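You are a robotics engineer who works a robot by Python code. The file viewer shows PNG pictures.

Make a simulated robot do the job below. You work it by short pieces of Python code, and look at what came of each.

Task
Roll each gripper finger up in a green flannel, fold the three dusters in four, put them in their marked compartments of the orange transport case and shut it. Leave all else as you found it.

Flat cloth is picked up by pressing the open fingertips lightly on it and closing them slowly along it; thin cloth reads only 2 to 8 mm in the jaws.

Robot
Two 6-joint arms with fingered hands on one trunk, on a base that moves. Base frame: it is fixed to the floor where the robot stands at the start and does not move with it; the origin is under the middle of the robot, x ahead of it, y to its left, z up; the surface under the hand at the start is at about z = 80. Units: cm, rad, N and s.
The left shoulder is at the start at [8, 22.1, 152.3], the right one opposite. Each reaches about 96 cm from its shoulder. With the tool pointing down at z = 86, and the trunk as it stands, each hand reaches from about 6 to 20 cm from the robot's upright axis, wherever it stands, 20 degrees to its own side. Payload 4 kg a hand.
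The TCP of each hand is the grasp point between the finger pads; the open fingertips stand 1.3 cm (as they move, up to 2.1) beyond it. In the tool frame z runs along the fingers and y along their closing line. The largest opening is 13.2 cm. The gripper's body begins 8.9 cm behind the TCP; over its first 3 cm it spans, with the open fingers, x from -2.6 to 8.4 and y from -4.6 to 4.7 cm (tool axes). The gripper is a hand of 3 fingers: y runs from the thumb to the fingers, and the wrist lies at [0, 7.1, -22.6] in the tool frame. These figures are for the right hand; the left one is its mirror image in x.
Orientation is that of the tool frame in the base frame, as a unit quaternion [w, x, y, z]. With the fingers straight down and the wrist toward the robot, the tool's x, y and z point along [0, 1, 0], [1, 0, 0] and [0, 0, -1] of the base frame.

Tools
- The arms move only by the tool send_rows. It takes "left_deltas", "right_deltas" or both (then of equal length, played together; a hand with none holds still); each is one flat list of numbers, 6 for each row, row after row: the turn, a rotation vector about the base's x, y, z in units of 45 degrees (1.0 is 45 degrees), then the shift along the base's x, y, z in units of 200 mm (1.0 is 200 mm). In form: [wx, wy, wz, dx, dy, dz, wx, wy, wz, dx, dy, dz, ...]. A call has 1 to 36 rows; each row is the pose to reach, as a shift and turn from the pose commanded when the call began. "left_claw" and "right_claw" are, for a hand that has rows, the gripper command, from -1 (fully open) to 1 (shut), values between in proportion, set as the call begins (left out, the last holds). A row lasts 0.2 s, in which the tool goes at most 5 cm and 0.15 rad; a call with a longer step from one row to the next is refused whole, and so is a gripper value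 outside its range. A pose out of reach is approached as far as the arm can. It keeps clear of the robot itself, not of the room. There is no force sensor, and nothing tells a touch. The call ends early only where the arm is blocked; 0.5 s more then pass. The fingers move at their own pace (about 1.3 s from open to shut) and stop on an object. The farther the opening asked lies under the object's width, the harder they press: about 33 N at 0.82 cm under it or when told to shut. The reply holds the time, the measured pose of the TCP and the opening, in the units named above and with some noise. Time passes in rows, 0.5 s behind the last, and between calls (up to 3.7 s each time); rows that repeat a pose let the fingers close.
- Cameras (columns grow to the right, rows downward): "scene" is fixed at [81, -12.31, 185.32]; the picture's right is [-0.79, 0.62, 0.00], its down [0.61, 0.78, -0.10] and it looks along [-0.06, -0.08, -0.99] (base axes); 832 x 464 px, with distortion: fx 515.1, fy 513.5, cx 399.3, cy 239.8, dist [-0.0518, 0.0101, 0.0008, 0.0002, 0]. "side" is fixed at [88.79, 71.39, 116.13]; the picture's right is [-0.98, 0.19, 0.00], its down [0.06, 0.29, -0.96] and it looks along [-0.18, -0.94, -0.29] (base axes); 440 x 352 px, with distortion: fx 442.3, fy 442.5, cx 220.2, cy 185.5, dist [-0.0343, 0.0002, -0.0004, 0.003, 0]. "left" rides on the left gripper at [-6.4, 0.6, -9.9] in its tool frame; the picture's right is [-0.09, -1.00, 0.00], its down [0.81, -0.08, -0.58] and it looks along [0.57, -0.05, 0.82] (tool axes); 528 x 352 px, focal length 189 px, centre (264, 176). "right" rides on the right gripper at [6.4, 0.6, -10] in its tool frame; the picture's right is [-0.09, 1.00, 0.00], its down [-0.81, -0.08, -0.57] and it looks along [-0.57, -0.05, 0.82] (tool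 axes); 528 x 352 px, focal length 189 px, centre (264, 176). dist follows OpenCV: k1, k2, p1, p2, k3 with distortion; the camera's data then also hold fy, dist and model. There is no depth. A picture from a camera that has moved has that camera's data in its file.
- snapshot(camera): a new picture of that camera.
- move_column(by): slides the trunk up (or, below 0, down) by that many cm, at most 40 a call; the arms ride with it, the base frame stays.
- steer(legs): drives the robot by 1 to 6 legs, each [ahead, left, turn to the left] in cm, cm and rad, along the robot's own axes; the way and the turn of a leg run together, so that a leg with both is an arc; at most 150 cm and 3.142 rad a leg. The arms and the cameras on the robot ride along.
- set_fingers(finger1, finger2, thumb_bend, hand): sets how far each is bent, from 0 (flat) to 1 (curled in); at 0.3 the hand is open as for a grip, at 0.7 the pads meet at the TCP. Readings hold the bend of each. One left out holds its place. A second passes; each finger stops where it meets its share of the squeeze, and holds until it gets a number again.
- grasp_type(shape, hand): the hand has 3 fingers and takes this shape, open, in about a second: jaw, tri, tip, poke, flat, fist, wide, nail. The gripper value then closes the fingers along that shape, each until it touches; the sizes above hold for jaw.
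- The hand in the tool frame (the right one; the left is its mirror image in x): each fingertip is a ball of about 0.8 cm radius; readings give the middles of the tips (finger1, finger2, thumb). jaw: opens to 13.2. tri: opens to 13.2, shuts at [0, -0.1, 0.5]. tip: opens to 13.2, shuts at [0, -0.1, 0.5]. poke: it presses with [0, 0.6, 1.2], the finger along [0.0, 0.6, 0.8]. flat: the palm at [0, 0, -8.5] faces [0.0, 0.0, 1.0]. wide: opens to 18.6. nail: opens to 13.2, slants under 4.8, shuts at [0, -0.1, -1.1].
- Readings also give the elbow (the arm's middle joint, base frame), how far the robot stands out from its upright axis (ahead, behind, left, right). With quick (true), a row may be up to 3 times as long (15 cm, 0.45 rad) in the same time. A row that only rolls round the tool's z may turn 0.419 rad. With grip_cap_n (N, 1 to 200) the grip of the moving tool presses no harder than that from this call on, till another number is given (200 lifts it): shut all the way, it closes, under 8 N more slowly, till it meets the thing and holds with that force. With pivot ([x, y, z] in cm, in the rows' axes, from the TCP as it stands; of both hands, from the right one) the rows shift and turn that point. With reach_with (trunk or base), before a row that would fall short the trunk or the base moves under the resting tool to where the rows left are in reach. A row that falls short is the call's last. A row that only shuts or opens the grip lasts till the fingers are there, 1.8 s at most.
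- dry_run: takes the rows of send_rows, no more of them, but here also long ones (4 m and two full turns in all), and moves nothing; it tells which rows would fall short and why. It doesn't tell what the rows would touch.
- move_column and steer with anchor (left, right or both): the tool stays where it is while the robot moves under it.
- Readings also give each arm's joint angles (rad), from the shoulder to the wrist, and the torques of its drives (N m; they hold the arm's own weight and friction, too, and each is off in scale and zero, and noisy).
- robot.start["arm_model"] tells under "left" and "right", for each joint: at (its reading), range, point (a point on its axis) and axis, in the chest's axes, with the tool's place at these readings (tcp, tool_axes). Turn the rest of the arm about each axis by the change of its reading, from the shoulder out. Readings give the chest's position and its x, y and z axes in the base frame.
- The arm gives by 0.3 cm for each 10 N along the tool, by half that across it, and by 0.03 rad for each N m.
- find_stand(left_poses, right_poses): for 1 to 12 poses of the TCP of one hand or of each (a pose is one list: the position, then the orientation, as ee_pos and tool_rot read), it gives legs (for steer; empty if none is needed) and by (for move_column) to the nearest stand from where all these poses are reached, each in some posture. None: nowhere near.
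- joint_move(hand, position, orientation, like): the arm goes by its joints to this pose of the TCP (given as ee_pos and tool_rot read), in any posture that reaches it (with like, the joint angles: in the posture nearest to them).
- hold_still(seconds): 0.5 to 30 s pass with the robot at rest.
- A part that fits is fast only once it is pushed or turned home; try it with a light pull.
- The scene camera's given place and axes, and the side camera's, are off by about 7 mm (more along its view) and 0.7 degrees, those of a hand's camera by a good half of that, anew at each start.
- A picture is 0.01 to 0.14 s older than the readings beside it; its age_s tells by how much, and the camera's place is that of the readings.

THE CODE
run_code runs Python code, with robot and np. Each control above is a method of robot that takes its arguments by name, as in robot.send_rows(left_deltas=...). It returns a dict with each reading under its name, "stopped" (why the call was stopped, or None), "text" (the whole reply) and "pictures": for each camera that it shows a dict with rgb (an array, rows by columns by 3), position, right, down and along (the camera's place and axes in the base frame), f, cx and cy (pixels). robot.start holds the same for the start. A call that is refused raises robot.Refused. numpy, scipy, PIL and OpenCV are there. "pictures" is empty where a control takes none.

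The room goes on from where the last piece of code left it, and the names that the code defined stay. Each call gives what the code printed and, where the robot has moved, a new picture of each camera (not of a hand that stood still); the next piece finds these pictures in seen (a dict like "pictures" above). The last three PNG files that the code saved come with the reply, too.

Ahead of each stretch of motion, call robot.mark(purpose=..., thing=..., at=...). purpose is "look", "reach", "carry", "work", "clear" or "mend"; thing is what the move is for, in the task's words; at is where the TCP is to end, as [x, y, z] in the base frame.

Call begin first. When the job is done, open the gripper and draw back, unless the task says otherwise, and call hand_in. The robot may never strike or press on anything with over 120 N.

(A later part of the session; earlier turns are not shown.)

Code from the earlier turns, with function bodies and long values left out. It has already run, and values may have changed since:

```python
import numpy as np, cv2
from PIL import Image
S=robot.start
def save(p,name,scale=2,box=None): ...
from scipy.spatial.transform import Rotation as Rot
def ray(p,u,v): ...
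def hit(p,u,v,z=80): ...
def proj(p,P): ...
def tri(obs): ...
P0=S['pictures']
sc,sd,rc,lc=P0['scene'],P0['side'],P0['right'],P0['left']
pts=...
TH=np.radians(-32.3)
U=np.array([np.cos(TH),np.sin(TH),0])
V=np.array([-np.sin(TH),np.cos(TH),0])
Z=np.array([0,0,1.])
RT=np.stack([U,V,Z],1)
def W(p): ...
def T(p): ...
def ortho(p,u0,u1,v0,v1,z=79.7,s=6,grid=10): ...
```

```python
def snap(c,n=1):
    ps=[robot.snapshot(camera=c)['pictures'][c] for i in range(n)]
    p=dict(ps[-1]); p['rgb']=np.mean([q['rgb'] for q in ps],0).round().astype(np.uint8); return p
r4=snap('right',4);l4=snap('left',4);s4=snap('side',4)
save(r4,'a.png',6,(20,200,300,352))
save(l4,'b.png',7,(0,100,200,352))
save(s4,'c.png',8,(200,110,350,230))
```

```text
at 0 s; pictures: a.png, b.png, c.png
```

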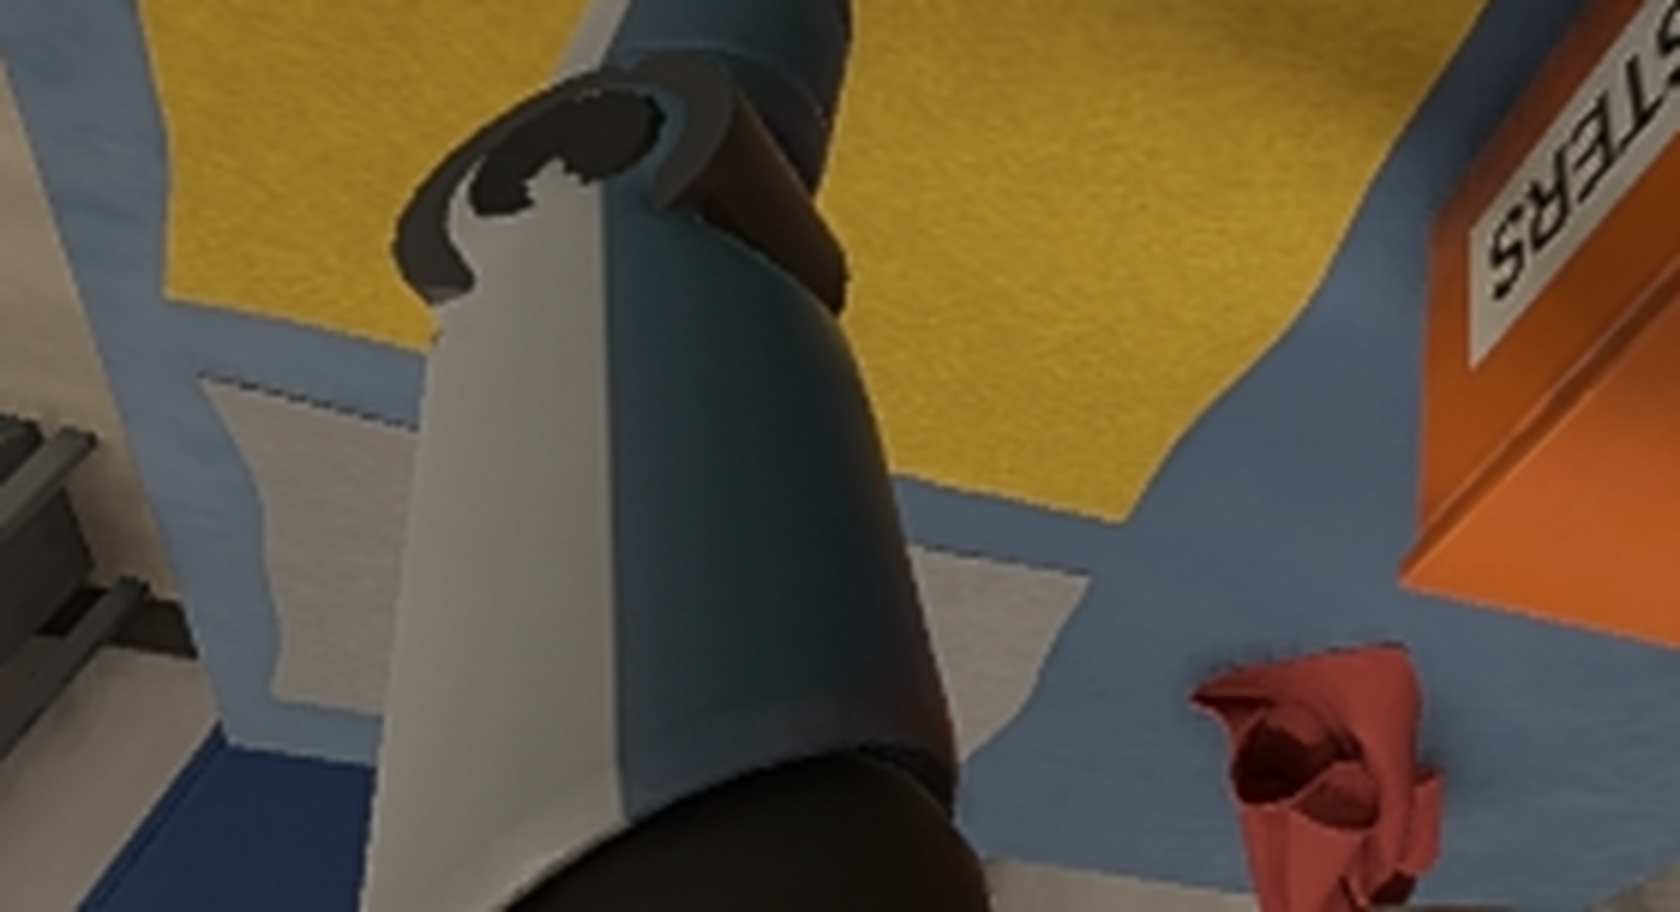

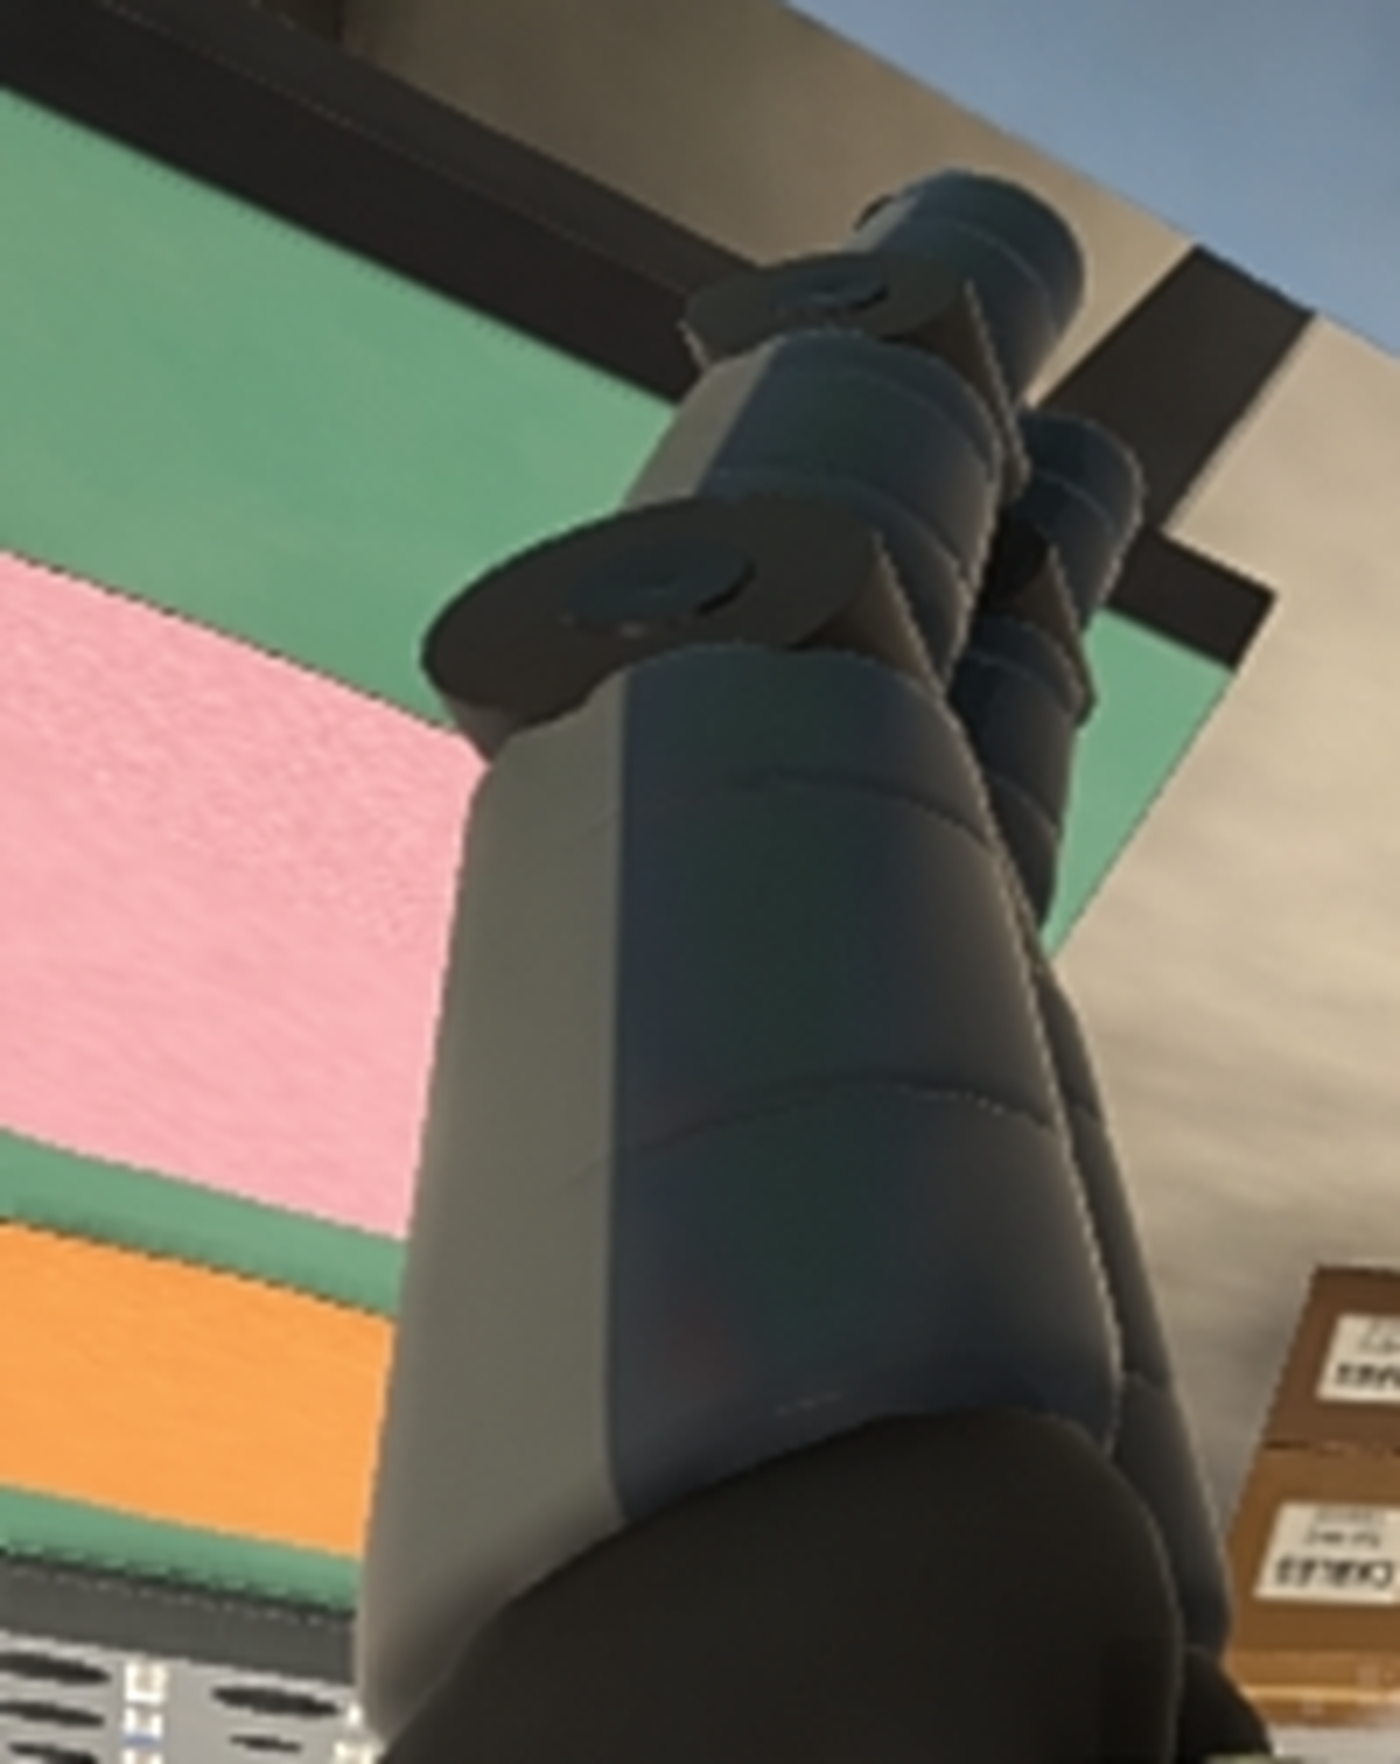

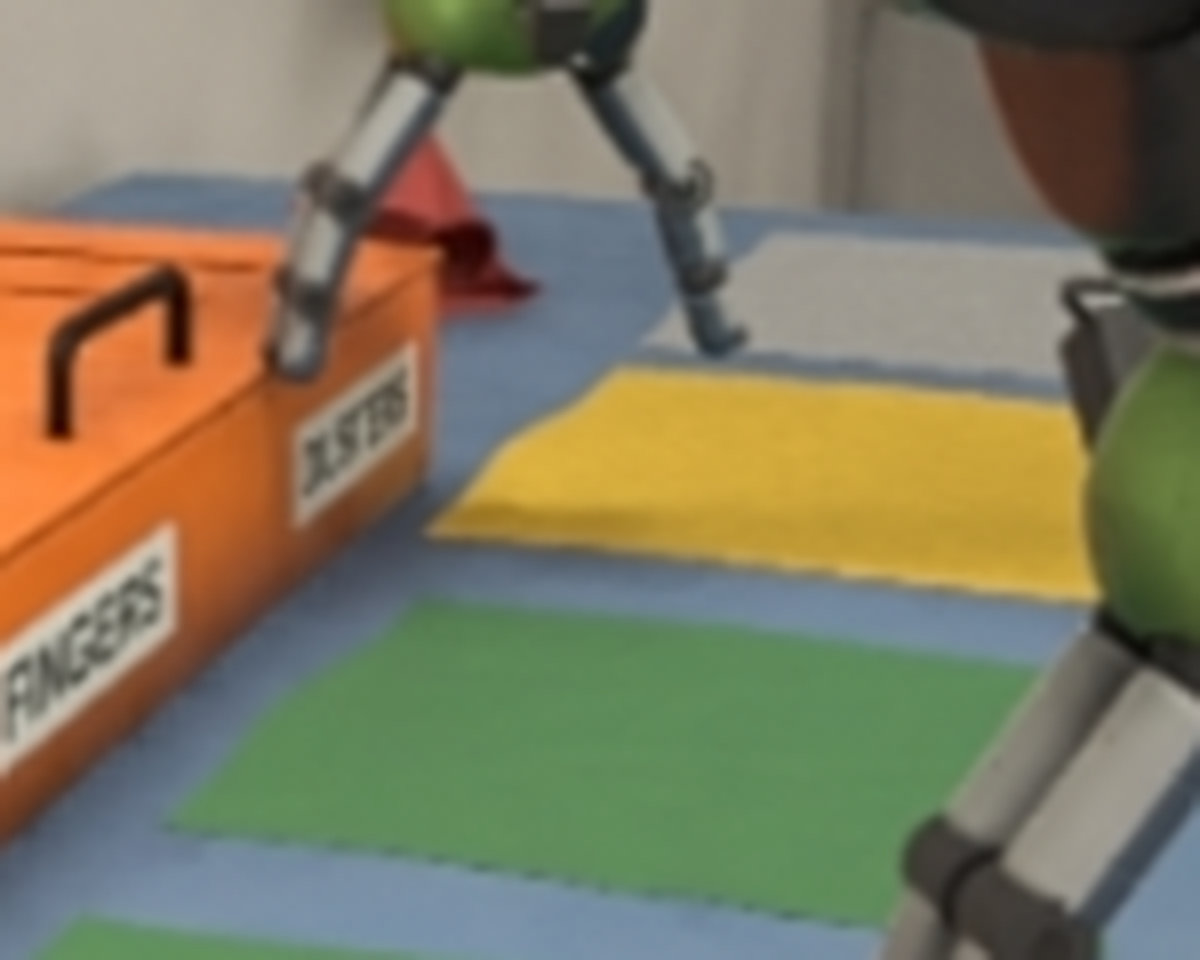

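```python
AM=S['arm_model']
ACT=[0,1,3,4,5,6]
def rotm(a,t):
    a=np.array(a,float);a=a/np.linalg.norm(a);K=np.array([[0,-a[2],a[1]],[a[2],0,-a[0]],[-a[1],a[0],0]])
    return np.eye(3)+np.sin(t)*K+(1-np.cos(t))*K@K
def orth(M):
    u,s,vt=np.linalg.svd(M);return u@vt
def fk(h,q):
    m=AM[h];R=np.eye(3);t=np.zeros(3);P=[];A=[]
    for i in range(7):
        p=np.array(m['point'][i]);P.append(R@p+t)
        if i==2: A.append(np.zeros(3));continue
        A.append(R@np.array(m['axis'][i]))
        Ri=rotm(m['axis'][i],q[i]-m['at'][i]);t=R@(p-Ri@p)+t;R=R@Ri
    return R@np.array(m['tcp'])+t,R@orth(np.array(m['tool_axes']).T),np.array(P),np.array(A)
def ik(h,p,R,q0,lim=True,it=60):
    q=np.array(q0,float);rg=np.array(AM[h]['range'])
    for k in range(it):
        x,Rx,P,A=fk(h,q)
        e=np.r_[p-x,30*Rot.from_matrix(R@Rx.T).as_rotvec()]
        if np.linalg.norm(e)<0.02:break
        J=np.array([np.r_[np.cross(A[i],x-P[i]),30*A[i]] for i in ACT]).T
        d=J.T@np.linalg.solve(J@J.T+0.5*np.eye(6),e)
        d*=min(1,0.3/np.abs(d).max());q[ACT]+=d
        if lim:q=np.clip(q,rg[:,0],rg[:,1])
    return q,np.linalg.norm(e)
# tool orientation in table axes: yaw 0 = y ahead (start), 180 = thumb ahead; lean>0 = wrist toward robot; side>0 = wrist to the left
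R0=np.array([[0,1,0],[1,0,0],[0,0,-1.]]).T
def ori(yaw=180,lean=0,side=0):
    return rotm([1,0,0],-np.radians(side))@rotm([0,1,0],-np.radians(lean))@rotm([0,0,1],np.radians(yaw))@R0
def tochest(p,R,stand):
    u,v,hd,zc=stand;Rb=rotm([0,0,1],np.radians(hd))
    return Rb.T@(np.array(p,float)-[u+0.5,v,zc]),Rb.T@R
def sols(h,p,R,stand,n=14):
    pc,Rc=tochest(p,R,stand);out=[];rg=np.array(AM[h]['range']);rs=np.random.RandomState(0)
    for k in range(n):
        q0=np.array([0,0.3,0,1.2,rs.uniform(-2.5,2.5),rs.uniform(-1.8,1.8),rs.uniform(-2.8,2.8)])
        q,e=ik(h,pc,Rc,q0)
        if e<0.1 and not any(np.abs(q-o).max()<0.1 for o in out):out.append(q)
    return out
for st,lst in [((8,37,0,138),[('left',(46,47,81),ori()),('left',(72,47,81),ori()),('left',(60,47,95),ori()),('left',(46,47,82),ori(lean=35)),('left',(70,47,82),ori(lean=-35)),('right',(46,27,81),ori()),('right',(72,27,81),ori()),('left',(78.5,49,81),ori(176)),('left',(60,37,81),ori()),('right',(60,5,81),ori())]),
  ((26,30,0,128),[('right',(110,21,81),ori(lean=10)),('left',(78.5,49,81),ori(176)),('left',(110,21,81),ori(lean=10))])]:
    for h,p,R in lst: print(st,h,p,[np.degrees(q).round().astype(int).tolist() for q in sols(h,p,R,st)])
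# finger joints from side picture
Rl=Rot.from_quat(np.roll(S['left_tool_rot'],-1)).as_matrix()
for n,(u,v),x in [('f base',(1035,578),1.2),('f mid',(985,685),1.2),('f dist',(955,755),1.2),('f tip',(943,795),1.2),('t base',(1175,585),0),('t mid',(1228,655),0),('t dist',(1235,720),0),('t tip',(1242,750),0)]:
    o,d=ray(sd,u/3,v/3);o=Rl.T@(o-S['left_ee_pos']);d=Rl.T@d;print(n,o+d*(x-o[0])/d[0])
print('leg',T(hit(sd,1045/3,935/3,0)))
print('red',T(tri([(sd,802/3,437/3),(rc,655/3,945/3)])[0]))
```

```text
(8, 37, 0, 138) left (46, 47, 81) [[-28, -19, 0, 119, 161, 65, 31], [-28, -19, 0, 119, -19, -65, -149]]
(8, 37, 0, 138) left (72, 47, 81) [[-14, 19, 0, 76, -11, -57, -163]]
(8, 37, 0, 138) left (60, 47, 95) [[-18, 7, 0, 117, -12, -86, -165]]
(8, 37, 0, 138) left (46, 47, 82) [[-47, -33, 0, 115, 104, 47, 86], [-47, -33, 0, 115, -76, -47, -94]]
(8, 37, 0, 138) left (70, 47, 82) []
(8, 37, 0, 138) right (46, 27, 81) [[-28, -19, 0, 119, 161, 65, 30], [-28, -19, 0, 119, -19, -65, -150]]
(8, 37, 0, 138) right (72, 27, 81) [[-14, 19, 0, 76, -10, -57, -164]]
(8, 37, 0, 138) left (78.5, 49, 81) []
(8, 37, 0, 138) left (60, 37, 81) [[-31, 7, 0, 92, 159, 66, 34], [-31, 7, 0, 92, -21, -66, -146]]
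(8, 37, 0, 138) right (60, 5, 81) [[15, 0, 0, 101, 11, -63, 163]]
(26, 30, 0, 128) right (110, 21, 81) [[-11, 55, 0, 29, -15, -35, -160]]
(26, 30, 0, 128) left (78.5, 49, 81) []
(26, 30, 0, 128) left (110, 21, 81) []
f base [ 1.2   3.49 -8.99]
f mid [ 1.2   5.34 -4.38]
f dist [ 1.2   6.47 -1.25]
f tip [1.2  6.89 0.6 ]
t base [ 0.   -3.78 -7.84]
t mid [-0.   -6.84 -4.34]
t dist [ 0.   -7.66 -1.11]
t tip [ 0.   -8.24  0.45]
leg [ 46.12 -80.66   0.  ]
red [ 81.73 -57.18  80.52]
at 0 s; pictures: none, as the robot has not moved
```

```python
from scipy.interpolate import PchipInterpolator
HS=('left','right')
def qR(q): return Rot.from_quat(np.roll(q,-1)).as_matrix()
def angles(Rt,yaw0):
    M=Rt@R0.T
    a,b,c=Rot.from_matrix(M).as_euler('XYZ',degrees=True)
    return np.array([c+360*round((yaw0-c)/360),-b,-a])
def read(n=6):
    rs=[robot.snapshot(camera='side') for i in range(n)]
    o={}
    for k in rs[0]:
        if k in('pictures','text','stopped') or isinstance(rs[0][k],str):continue
        try:
            a=np.array([r[k] for r in rs],float)
            if 'rot' in k: a*=np.sign(a@a[0])[:,None]
            o[k]=a.mean(0); o[k+'_sd']=a.std(0)
        except Exception as e: pass
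    return o
def pose(r,h,yaw0=None):
    if yaw0 is None:yaw0=cmd[h][3]
    return np.r_[T(r[h+'_ee_pos']),angles(RT.T@qR(r[h+'_tool_rot']),yaw0)]
r=read(8)
print({k:v for k,v in r.items() if k.endswith('_sd')})
cmd={h:pose(r,h,30) for h in HS};print(cmd);last=r
def path(wps,speed=3.5,rot=7.5,ease=True):
    # wps: {hand:[pose6,...]}; returns {hand: array of rows}
    hs=list(wps);A={h:np.vstack([cmd[h]]+[np.array(w,float) for w in wps[h]]) for h in hs}
    n=len(A[hs[0]])-1;sp=np.broadcast_to(speed,(n,))
    d=np.array([max(max(np.linalg.norm(A[h][i+1,:3]-A[h][i,:3])/sp[i],np.linalg.norm(A[h][i+1,3:]-A[h][i,3:])/rot) for h in hs) for i in range(n)]);d=np.maximum(d,0.5)
    t=np.r_[0,np.cumsum(d)];N=max(1,int(np.ceil(t[-1]))+(1 if ease and t[-1]>3 else 0))
    while True:
        w=np.ones(N)
        if ease and N>4:w[0]=w[-1]=0.5
        s=np.cumsum(w)/w.sum()*t[-1]
        out={h:PchipInterpolator(t,A[h])(np.minimum(s,t[-1])) for h in hs};ok=True
        for h in hs:
            B=np.vstack([cmd[h],out[h]])
            for a,b in zip(B[:-1],B[1:]):
                if np.linalg.norm(a[:3]-b[:3])>4.9 or Rot.from_matrix(ori(*b[3:])@ori(*a[3:]).T).magnitude()>0.148:ok=False
        if ok:return out
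        N+=1
def deltas(h,rows):
    c=cmd[h];Rc=RT@ori(*c[3:]);o=[]
    for w in rows:
        o+=list(Rot.from_matrix(RT@ori(*w[3:])@Rc.T).as_rotvec()/(np.pi/4))+list(W(w[:3]-c[:3])/20)
    return [float(x) for x in o]
def check(rows,r=None,show=True):
    r=r or last;cp=T(r['chest position']);Rc=RT.T@orth(np.array(r['chest axes']).T);res={}
    for h in rows:
        q=np.array(r[h+'_joint angles'],float);Q=[];E=[];el=[];wr=[]
        for w in rows[h]:
            q,e=ik(h,Rc.T@(w[:3]-cp),Rc.T@ori(*w[3:]),q);Q.append(q);E.append(e)
            P=fk(h,q)[2];el.append(cp+Rc@P[3]);wr.append(cp+Rc@P[5])
        Q=np.degrees(Q);res[h]=(Q,np.array(el),np.array(wr))
        if show:print(h,len(Q),'rows; err',round(max(E),2),'at',int(np.argmax(E)),'qmin',Q.min(0).round(),'qmax',Q.max(0).round(),'maxstep',np.abs(np.diff(Q,axis=0)).max().round() if len(Q)>1 else 0,'elbow zmin',round(min(e[2] for e in el),1),'wrist umax',round(max(e[0] for e in wr),1))
    if len(rows)==2 and show:print('wrist dist min',np.linalg.norm(res['left'][2]-res['right'][2],axis=1).min().round(1))
    return res
def claw(g): return float(np.clip(1-2*g/13.2,-1,1))
def play(rows,gap=None,quiet=False,**kw):
    global last
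    hs=list(rows);N=len(rows[hs[0]])
    for i in range(0,N,36):
        a={h+'_deltas':deltas(h,rows[h][i:i+36]) for h in hs}
        if gap is not None and i==0:
            for h in hs:
                g=gap.get(h) if isinstance(gap,dict) else gap
                if g is not None:a[h+'_claw']=claw(g)
        last=robot.send_rows(**a,**kw)
        for h in hs:cmd[h]=np.array(rows[h][i:i+36][-1],float)
        if last['stopped']:print('STOPPED',last['stopped'],last['text'][:600]);break
    if not quiet:rep(hs)
    return last
def rep(hs=HS,r=None):
    r=r or last
    for h in hs:print(h,'at',pose(r,h),'err',(pose(r,h)-cmd[h]),'gap',np.round(r[h+'_finger_gap'],2),'q',np.degrees(r[h+'_joint angles']).round())
def dry(rows):
    a={h+'_deltas':deltas(h,rows[h][:36]) for h in rows};print(robot.dry_run(**a)['text'])
def mark(p,thing,at):robot.mark(purpose=p,thing=thing,at=[round(float(x),1) for x in W(np.array(at,float)[:3])])
def rel(x,y,z):return list(T([x,y,z]))
rows=path({'left':[rel(55,27,104)+[20,14,-8],rel(47,32,110)+[5,24,-14]],'right':[rel(56,-32,106)+[105,0,0],rel(66,-13,112)+[212.3,0,0]]})
check(rows);dry(rows)
for uv in[(1228,243),(1330,365)]:print('column',hit(sc,uv[0]/2,uv[1]/2,28))
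```

```text
{}
Traceback (most recent call last):
  File "code6", line 25, in <module>
    cmd={h:pose(r,h,30) for h in HS};print(cmd);last=r
           ~~~~^^^^^^^^
  File "code6", line 22, in pose
    return np.r_[T(r[h+'_ee_pos']),angles(RT.T@qR(r[h+'_tool_rot']),yaw0)]
                   ~^^^^^^^^^^^^^
KeyError: 'left_ee_pos'
at 0 s; pictures: none, as the robot has not moved
```

```python
x=robot.snapshot(camera='left');print(x.keys(),x['text'])
last=S
cmd={h:pose(S,h,30) for h in HS};print(cmd)
def path(wps,speed=3.5,rot=7.5,ease=True):
    hs=list(wps);A={h:np.vstack([cmd[h]]+[np.array(w,float) for w in wps[h]]) for h in hs}
    n=len(A[hs[0]])-1;sp=np.broadcast_to(speed,(n,))
    d=np.array([max(max(np.linalg.norm(A[h][i+1,:3]-A[h][i,:3])/sp[i],np.linalg.norm(A[h][i+1,3:]-A[h][i,3:])/rot) for h in hs) for i in range(n)]);d=np.maximum(d,0.5)
    t=np.r_[0,np.cumsum(d)];N=max(1,int(np.ceil(t[-1]))+(1 if ease and t[-1]>3 else 0))
    while True:
        w=np.ones(N)
        if ease and N>4:w[0]=w[-1]=0.5
        s=np.cumsum(w)/w.sum()*t[-1]
        out={h:PchipInterpolator(t,A[h])(np.minimum(s,t[-1])) for h in hs};ok=True
        for h in hs:
            B=np.vstack([cmd[h],out[h]])
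            for a,b in zip(B[:-1],B[1:]):
                if np.linalg.norm(a[:3]-b[:3])>4.9 or Rot.from_matrix(ori(*b[3:])@ori(*a[3:]).T).magnitude()>0.148:ok=False
        if ok:return out
        N+=1
def deltas(h,rows):
    c=cmd[h];Rc=RT@ori(*c[3:]);o=[]
    for w in rows:
        o+=list(Rot.from_matrix(RT@ori(*w[3:])@Rc.T).as_rotvec()/(np.pi/4))+list(W(w[:3]-c[:3])/20)
    return [float(x) for x in o]
def check(rows,r=None,show=True):
    r=r or last;cp=T(r['chest position']);Rc=RT.T@orth(np.array(r['chest axes']).T);res={}
    for h in rows:
        q=np.array(r[h+'_joint angles'],float);Q=[];E=[];el=[];wr=[]
        for w in rows[h]:
            q,e=ik(h,Rc.T@(w[:3]-cp),Rc.T@ori(*w[3:]),q);Q.append(q);E.append(e)
            P=fk(h,q)[2];el.append(cp+Rc@P[3]);wr.append(cp+Rc@P[5])
        Q=np.degrees(Q);res[h]=(Q,np.array(el),np.array(wr))
        if show:print(h,len(Q),'rows; err',round(max(E),2),'at',int(np.argmax(E)),'qmin',Q.min(0).round(),'qmax',Q.max(0).round(),'maxstep',np.abs(np.diff(Q,axis=0)).max().round() if len(Q)>1 else 0,'elbow zmin',round(min(e[2] for e in el),1),'wrist umax',round(max(e[0] for e in wr),1))
    if len(rows)==2 and show:print('wrist dist min',np.linalg.norm(res['left'][2]-res['right'][2],axis=1).min().round(1))
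    return res
def claw(g): return float(np.clip(1-2*g/13.2,-1,1))
def play(rows,gap=None,quiet=False,**kw):
    global last
    hs=list(rows);N=len(rows[hs[0]])
    for i in range(0,N,36):
        a={h+'_deltas':deltas(h,rows[h][i:i+36]) for h in hs}
        if gap is not None and i==0:
            for h in hs:
                g=gap.get(h) if isinstance(gap,dict) else gap
                if g is not None:a[h+'_claw']=claw(g)
        last=robot.send_rows(**a,**kw)
        for h in hs:cmd[h]=np.array(rows[h][i:i+36][-1],float)
        if last['stopped']:print('STOPPED',last['stopped'],last['text'][:600]);break
    if not quiet:rep(hs)
    return last
def rep(hs=HS,r=None):
    r=r or last
    for h in hs:print(h,'at',pose(r,h),'err',(pose(r,h)-cmd[h]),'gap',np.round(r[h+'_finger_gap'],2),'q',np.degrees(r[h+'_joint angles']).round())
def dry(rows):
    a={h+'_deltas':deltas(h,rows[h][:36]) for h in rows};print(robot.dry_run(**a)['text'])
def mark(p,thing,at):robot.mark(purpose=p,thing=thing,at=[round(float(x),1) for x in W(np.array(at,float)[:3])])
def rel(x,y,z):return list(T([x,y,z]))
rows=path({'left':[rel(55,27,104)+[20,17,-10],rel(47,32,110)+[5,26,-16]],'right':[rel(56,-32,104)+[105,8,0],rel(66,-13,112)+[212.3,0,0]]})
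check(rows);dry(rows)
for uv in[(1228,243),(1330,365)]:print('column',hit(sc,uv[0]/2,uv[1]/2,28))
```

```text
dict_keys(['stopped', 'text', 'taken', 'pictures']) taken
{'left': array([39.04, 50.72, 90.28, 32.3 , -0.  ,  0.  ]), 'right': array([69.14, -5.28, 90.51, 32.3 , -0.16,  0.2 ])}
left 26 rows; err 12.93 at 10 qmin [   0.    1.    0.   40.  -24. -115.  -52.] qmax [  12.   37.    0.  128.   -1. -115.   -1.] maxstep 13.0 elbow zmin 114.8 wrist umax 44.3
right 26 rows; err 4.0 at 3 qmin [ -10.   15.    0.   46.  -46. -115. -171.] qmax [ 19.  35.   0. 103.  -7. -81. -24.] maxstep 10.0 elbow zmin 117.2 wrist umax 74.4
wrist dist min 43.8
left hand would fall short: row 1, 2, 3, 4, 5, 6, 7, 8, 9, 10, 11, 12, 13, 14, 15, 16, 17, 18, 19, 20, 21, 22, 23, 24, 25, 26 (row 1: joint 5 at its end (1 is at the shoulder); short by 0.7 cm and 0.017 rad; no clear posture reaches the last pose from here; it does with the base -14.1 cm ahead and -14.1 to the left; it does with the tool turned by [0.052, -0.262, 0.035] rad about the base axes; with reach_with the robot looks for a place from which the rows are in reach)
right hand would fall short: row 1, 2, 3, 4, 5, 6, 7, 8, 9, 10, 11, 12, 13, 14, 15, 16, 17, 18, 26 (row 1: joint 5 at its end (1 is at the shoulder); short by 0.7 cm and 0.035 rad; another posture of the arm reaches the last pose; with reach_with the robot looks for a place from which the rows are in reach)
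left fingertips at the last pose, as now bent (base frame): [[51.9, 27.3, 112.8], [53.0, 29.3, 113.4], [41.4, 35.9, 106.6]]
right fingertips at the last pose, as now bent (base frame): [[58.5, -14.1, 111.6], [58.5, -11.7, 111.6], [73.4, -12.9, 111.6]]
column [ -6.24 -12.8   28.  ]
column [-6.13 12.24 28.  ]
at 0 s; pictures: scene, side
```

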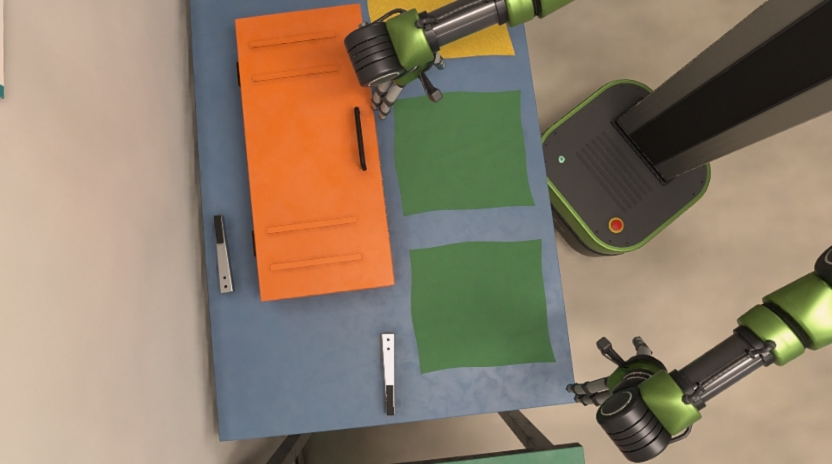

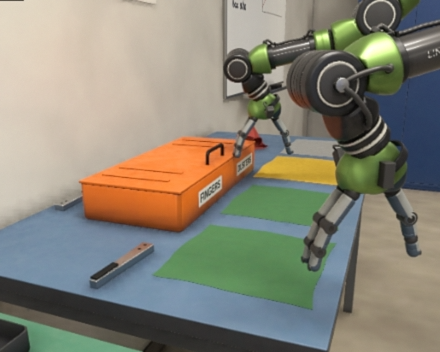

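```python
def chestT(r=None):
    r=r or last;return T(r['chest position']),RT.T@orth(np.array(r['chest axes']).T)
def jrows(h,qs,N,r=None):
    cp,Rc=chestT(r);q0=np.array((r or last)[h+'_joint angles'],float)
    A=np.vstack([q0]+list(qs));d=np.r_[0,np.cumsum(np.abs(np.diff(A,axis=0)).max(1))]
    w=np.ones(N);w[0]=w[-1]=0.5;s=np.cumsum(w)/w.sum()*d[-1]
    out=[];y=cmd[h][3]
    for q in PchipInterpolator(d,A)(np.minimum(s,d[-1])):
        x,R,_,_=fk(h,q);a=angles(Rc@R,y);y=a[0];out.append(np.r_[cp+Rc@x,a])
    return np.array(out)
def steps(h,rows):
    B=np.vstack([cmd[h],rows]);return max(np.linalg.norm(np.diff(B[:,:3],axis=0),axis=1)),max(Rot.from_matrix(ori(*b[3:])@ori(*a[3:]).T).magnitude() for a,b in zip(B[:-1],B[1:]))
ql,e=ik('left',np.array([56,28,110-152.3]),ori(-25,42,0),S['left_joint angles']);print(np.degrees(ql),e)
qr,e=ik('right',np.array([64,-12,112-152.3]),ori(175,10,0),np.radians([-10,30,0,80,-10,-80,-160]));print(np.degrees(qr),e)
rows={'left':jrows('left',[ql],25),'right':jrows('right',[qr],25)}
for h in HS:print(steps(h,rows[h]))
tips=np.array([[1.2,7.4,.5],[-1.2,7.4,.5],[0,-7.5,.4]])
for w in rows['right'][:12]:print(w,(w[:3]+tips@ori(*w[3:]).T).ravel())
check(rows);dry(rows)
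```

```text
[   4.29    5.74    0.    117.44  -17.25 -115.    -31.94] 0.9018025453786779
[ -13.12   18.87    0.    102.82  -13.69  -73.7  -163.57] 0.0009949822918092657
(np.float64(1.4566454453157724), 0.039141448252960793)
(np.float64(2.3626162216561215), 0.1366390625268137)
[69.25 -4.24 90.79 35.47  0.75 -2.06] [74.58  1.05 90.55 75.97 -0.91 90.5  63.14 -8.57 90.16]
[69.73 -1.97 91.23 42.07  1.62 -6.02] [74.43  3.89 91.48 76.04  2.11 91.34 64.18 -6.91 90.15]
[70.05  0.26 91.78 48.92  2.   -9.76] [74.02  6.6  92.51 75.83  5.03 92.3  65.14 -5.21 90.26]
[ 70.19   2.43  92.42  55.95   1.91 -13.24] [73.36  9.14 93.6  75.35  7.82 93.35 66.01 -3.49 90.47]
[ 70.18   4.52  93.13  63.12   1.38 -16.39] [72.47 11.5  94.72 74.61 10.44 94.47 66.8  -1.76 90.78]
[ 70.02   6.51  93.91  70.38   0.49 -19.14] [71.38 13.64 95.86 73.64 12.87 95.62 67.5  -0.02 91.19]
[ 69.72   8.39  94.72  77.73  -0.72 -21.45] [70.11 15.55 96.99 72.46 15.08 96.78 68.12  1.71 91.69]
[ 69.3   10.16  95.57  85.14  -2.15 -23.28] [68.72 17.21 98.08 71.11 17.06 97.92 68.65  3.44 92.27]
[ 68.79  11.79  96.44  92.62  -3.74 -24.6 ] [67.22 18.63 99.13 69.61 18.79 99.03 69.1   5.16 92.93]
[ 68.19  13.3   97.31 100.16  -5.38 -25.41] [ 65.67  19.8  100.11  68.02  20.27 100.09  69.47   6.85  93.67]
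[ 67.53  14.66  98.19 107.79  -6.98 -25.68] [ 64.1   20.72 101.01  66.36  21.5  101.08  69.76   8.52  94.49]
[ 66.84  15.9   99.07 115.51  -8.46 -25.45] [ 62.55  21.41 101.84  64.69  22.48 102.    69.98  10.16  95.38]
left 25 rows; err 0.01 at 0 qmin [   0.    6.    0.   38.  -17. -115.  -32.] qmax [   4.   38.    0.  117.   -0. -115.   -1.] maxstep 3.0 elbow zmin 115.4 wrist umax 44.5
right 25 rows; err 0.0 at 1 qmin [ -13.   19.    0.   43.  -14. -114. -164.] qmax [ 19.  36.   0. 103. -14. -74. -24.] maxstep 6.0 elbow zmin 118.0 wrist umax 74.7
wrist dist min 37.2
left hand would fall short: row 2 (row 2: joint 5 at its end (1 is at the shoulder); short by 0.5 cm and 0.035 rad; another posture of the arm reaches the last pose; with reach_with the robot looks for a place from which the rows are in reach)
left fingertips at the last pose, as now bent (base frame): [[61.4, 23.8, 114.1], [62.2, 25.9, 114.9], [51.9, 31.3, 105.4]]
right fingertips at the last pose, as now bent (base frame): [[57.0, -12.6, 110.1], [57.3, -10.2, 110.1], [71.8, -12.7, 112.7]]
at 0 s; pictures: scene, side
```

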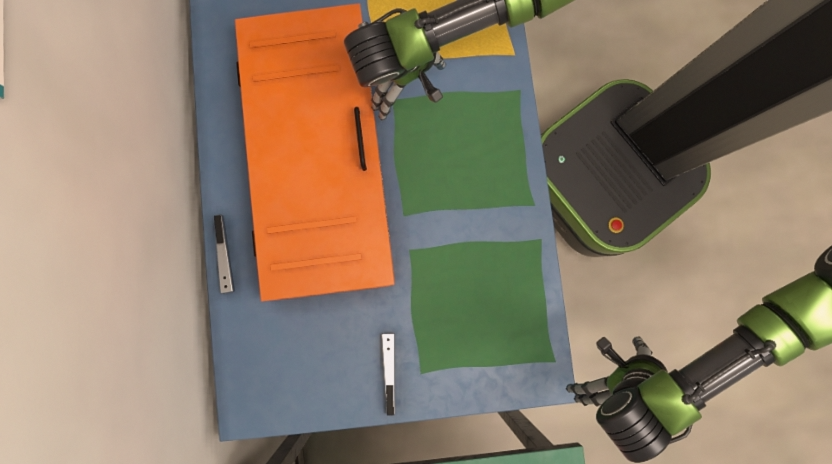

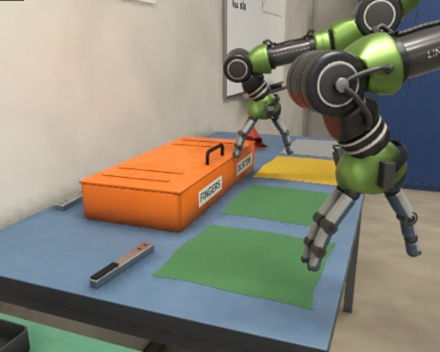

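```python
ql=np.radians([4,8,0,114,-17,-108,-32]);qlm=np.radians([1,31,0,60,-5,-110,-9])
qrm=np.radians([13,29,0,66,-16,-106,-52])
rows={'left':jrows('left',[qlm,ql],25),'right':jrows('right',[qrm,qr],25)}
for h in HS:print(steps(h,rows[h]),rows[h][-1])
for w in rows['right'][:6]:print(w,(w[:3]+tips@ori(*w[3:]).T).ravel())
a={h+'_deltas':deltas(h,rows[h]) for h in rows};t=robot.dry_run(**a)['text'];print(t)
if 'fall short' not in t and max(steps(h,rows[h])[1] for h in HS)<0.15:
    mark('reach','gripper finger behind the case',rows['right'][-1])
    play(rows,gap={'right':5.5});print(last['text'])
```

```text
(np.float64(1.374940176212433), 0.05578269619154571) [ 36.39  56.   110.94  15.3   39.72 -30.51]
(np.float64(2.6590482530942303), 0.1437575141388927) [ 60.89  24.18 111.76 207.68   8.26  -5.3 ]
[69.64 -4.33 91.08 35.49  1.78 -2.02] [74.99  0.95 90.93 76.38 -1.   90.9  63.55 -8.66 90.33]
[70.87 -2.25 92.19 42.34  4.74 -5.94] [75.56  3.6  92.69 77.17  1.82 92.64 65.38 -7.19 90.82]
[71.79 -0.2  93.49 49.62  7.04 -9.77] [75.7   6.12 94.56 77.51  4.55 94.51 67.01 -5.66 91.54]
[ 72.35   1.81  94.85  57.21   8.54 -13.44] [75.39  8.5  96.4  77.39  7.17 96.39 68.4  -4.09 92.41]
[ 72.55   3.79  96.15  64.94   9.09 -16.86] [74.66 10.74 98.08 76.8   9.66 98.11 69.48 -2.46 93.32]
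[ 72.41   5.73  97.27  72.63   8.62 -19.92] [73.53 12.82 99.48 75.8  12.03 99.56 70.25 -0.75 94.14]
every row is in reach
left fingertips at the last pose, as now bent (base frame): [[64.7, 23.4, 115.4], [65.5, 25.5, 116.2], [56.4, 31.5, 105.9]]
right fingertips at the last pose, as now bent (base frame): [[57.0, -12.6, 110.1], [57.3, -10.2, 110.1], [71.8, -12.7, 112.7]]
left at [ 36.28  55.96 111.01  15.72  39.76 -30.71] err [-0.1  -0.04  0.07  0.42  0.04 -0.19] gap 13.19 q [   4.    8.    0.  115.  -17. -109.  -32.]
right at [ 60.96  24.22 111.81 207.46   8.14  -5.06] err [ 0.07  0.04  0.05 -0.23 -0.12  0.24] gap 5.49 q [ -13.   19.    0.  103.  -14.  -74. -164.]
t: 6.3
left_ee_pos: [60.57, 27.91, 111.01]
left_tool_rot: [0.217, 0.781, 0.47, 0.35]
left_finger_gap: 13.19
left_shape: jaw
left_bend: [0.3, 0.3, 0.3]
left_fingertips: [[-1.27, 7.38, 0.49], [1.24, 7.45, 0.5], [0.0, -7.45, 0.41]]
left_joint angles: [0.07, 0.131, 0.0, 2.011, -0.295, -1.895, -0.559]
left_joint torques: [0.46, 6.93, 0.22, 11.27, -0.07, 0.61, 0.35]
left_elbow: [16.84, 22.81, 115.77]
right_ee_pos: [64.47, -12.1, 111.81]
right_tool_rot: [0.061, -0.672, 0.736, -0.057]
right_finger_gap: 5.49
right_shape: jaw
right_bend: [0.53, 0.53, 0.53]
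right_fingertips: [[1.2, 3.48, 0.53], [-1.19, 3.53, 0.41], [0.01, -3.59, 0.29]]
right_joint angles: [-0.23, 0.326, 0.0, 1.805, -0.241, -1.297, -2.854]
right_joint torques: [-0.61, 15.44, -0.54, 4.7, -0.09, 0.47, 0.07]
right_elbow: [23.24, -18.38, 117.96]
left joints allow a turn about the tool's z of: [2.269, -3.491]
right joints allow a turn about the tool's z of: [1.396, 0.0]
trunk travel left (down, up): [-77.6, 6.4]
robot x, y, heading: [-0.25, -0.42, -0.002]
stands out: [70.9, 29.0, 32.7, 30.6]
chest position: [0.36, 0.02, 152.44]
chest axes: [[1.0, 0.0, -0.0026], [0.0, 1.0, -0.0003], [0.0026, 0.0003, 1.0]]
at 6 s; pictures: scene, right, left, side
```

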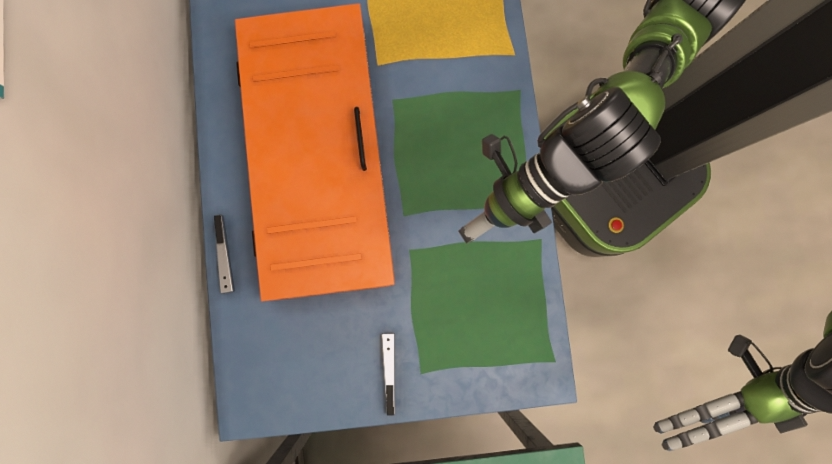

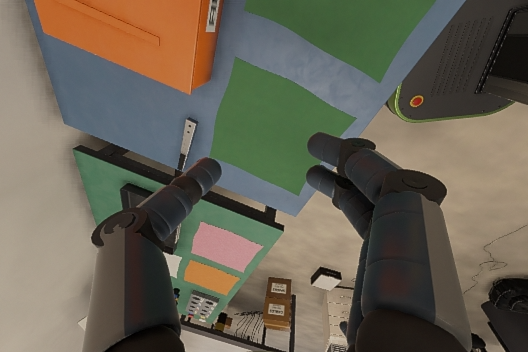

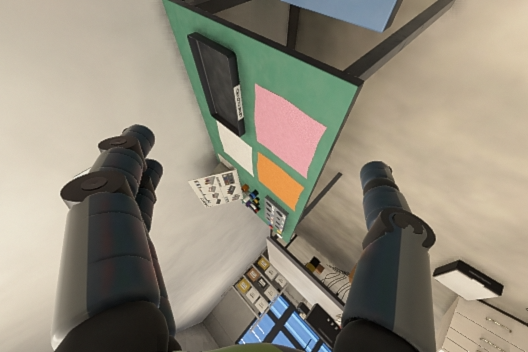

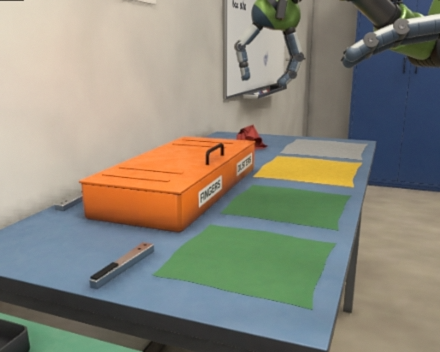

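```python
P1=dict(seen)
l4=snap('left',4)
im=Image.fromarray(l4['rgb']).crop((160,0,380,260)).resize((1320,1560),Image.LANCZOS).rotate(180);im.save('a.png')
Image.fromarray(ortho(l4,30,125,55,190,s=10)).save('b.png')
save(snap('side',4),'c.png',8,(200,110,390,230))
```

```text
at 6 s; pictures: a.png, b.png, c.png
```

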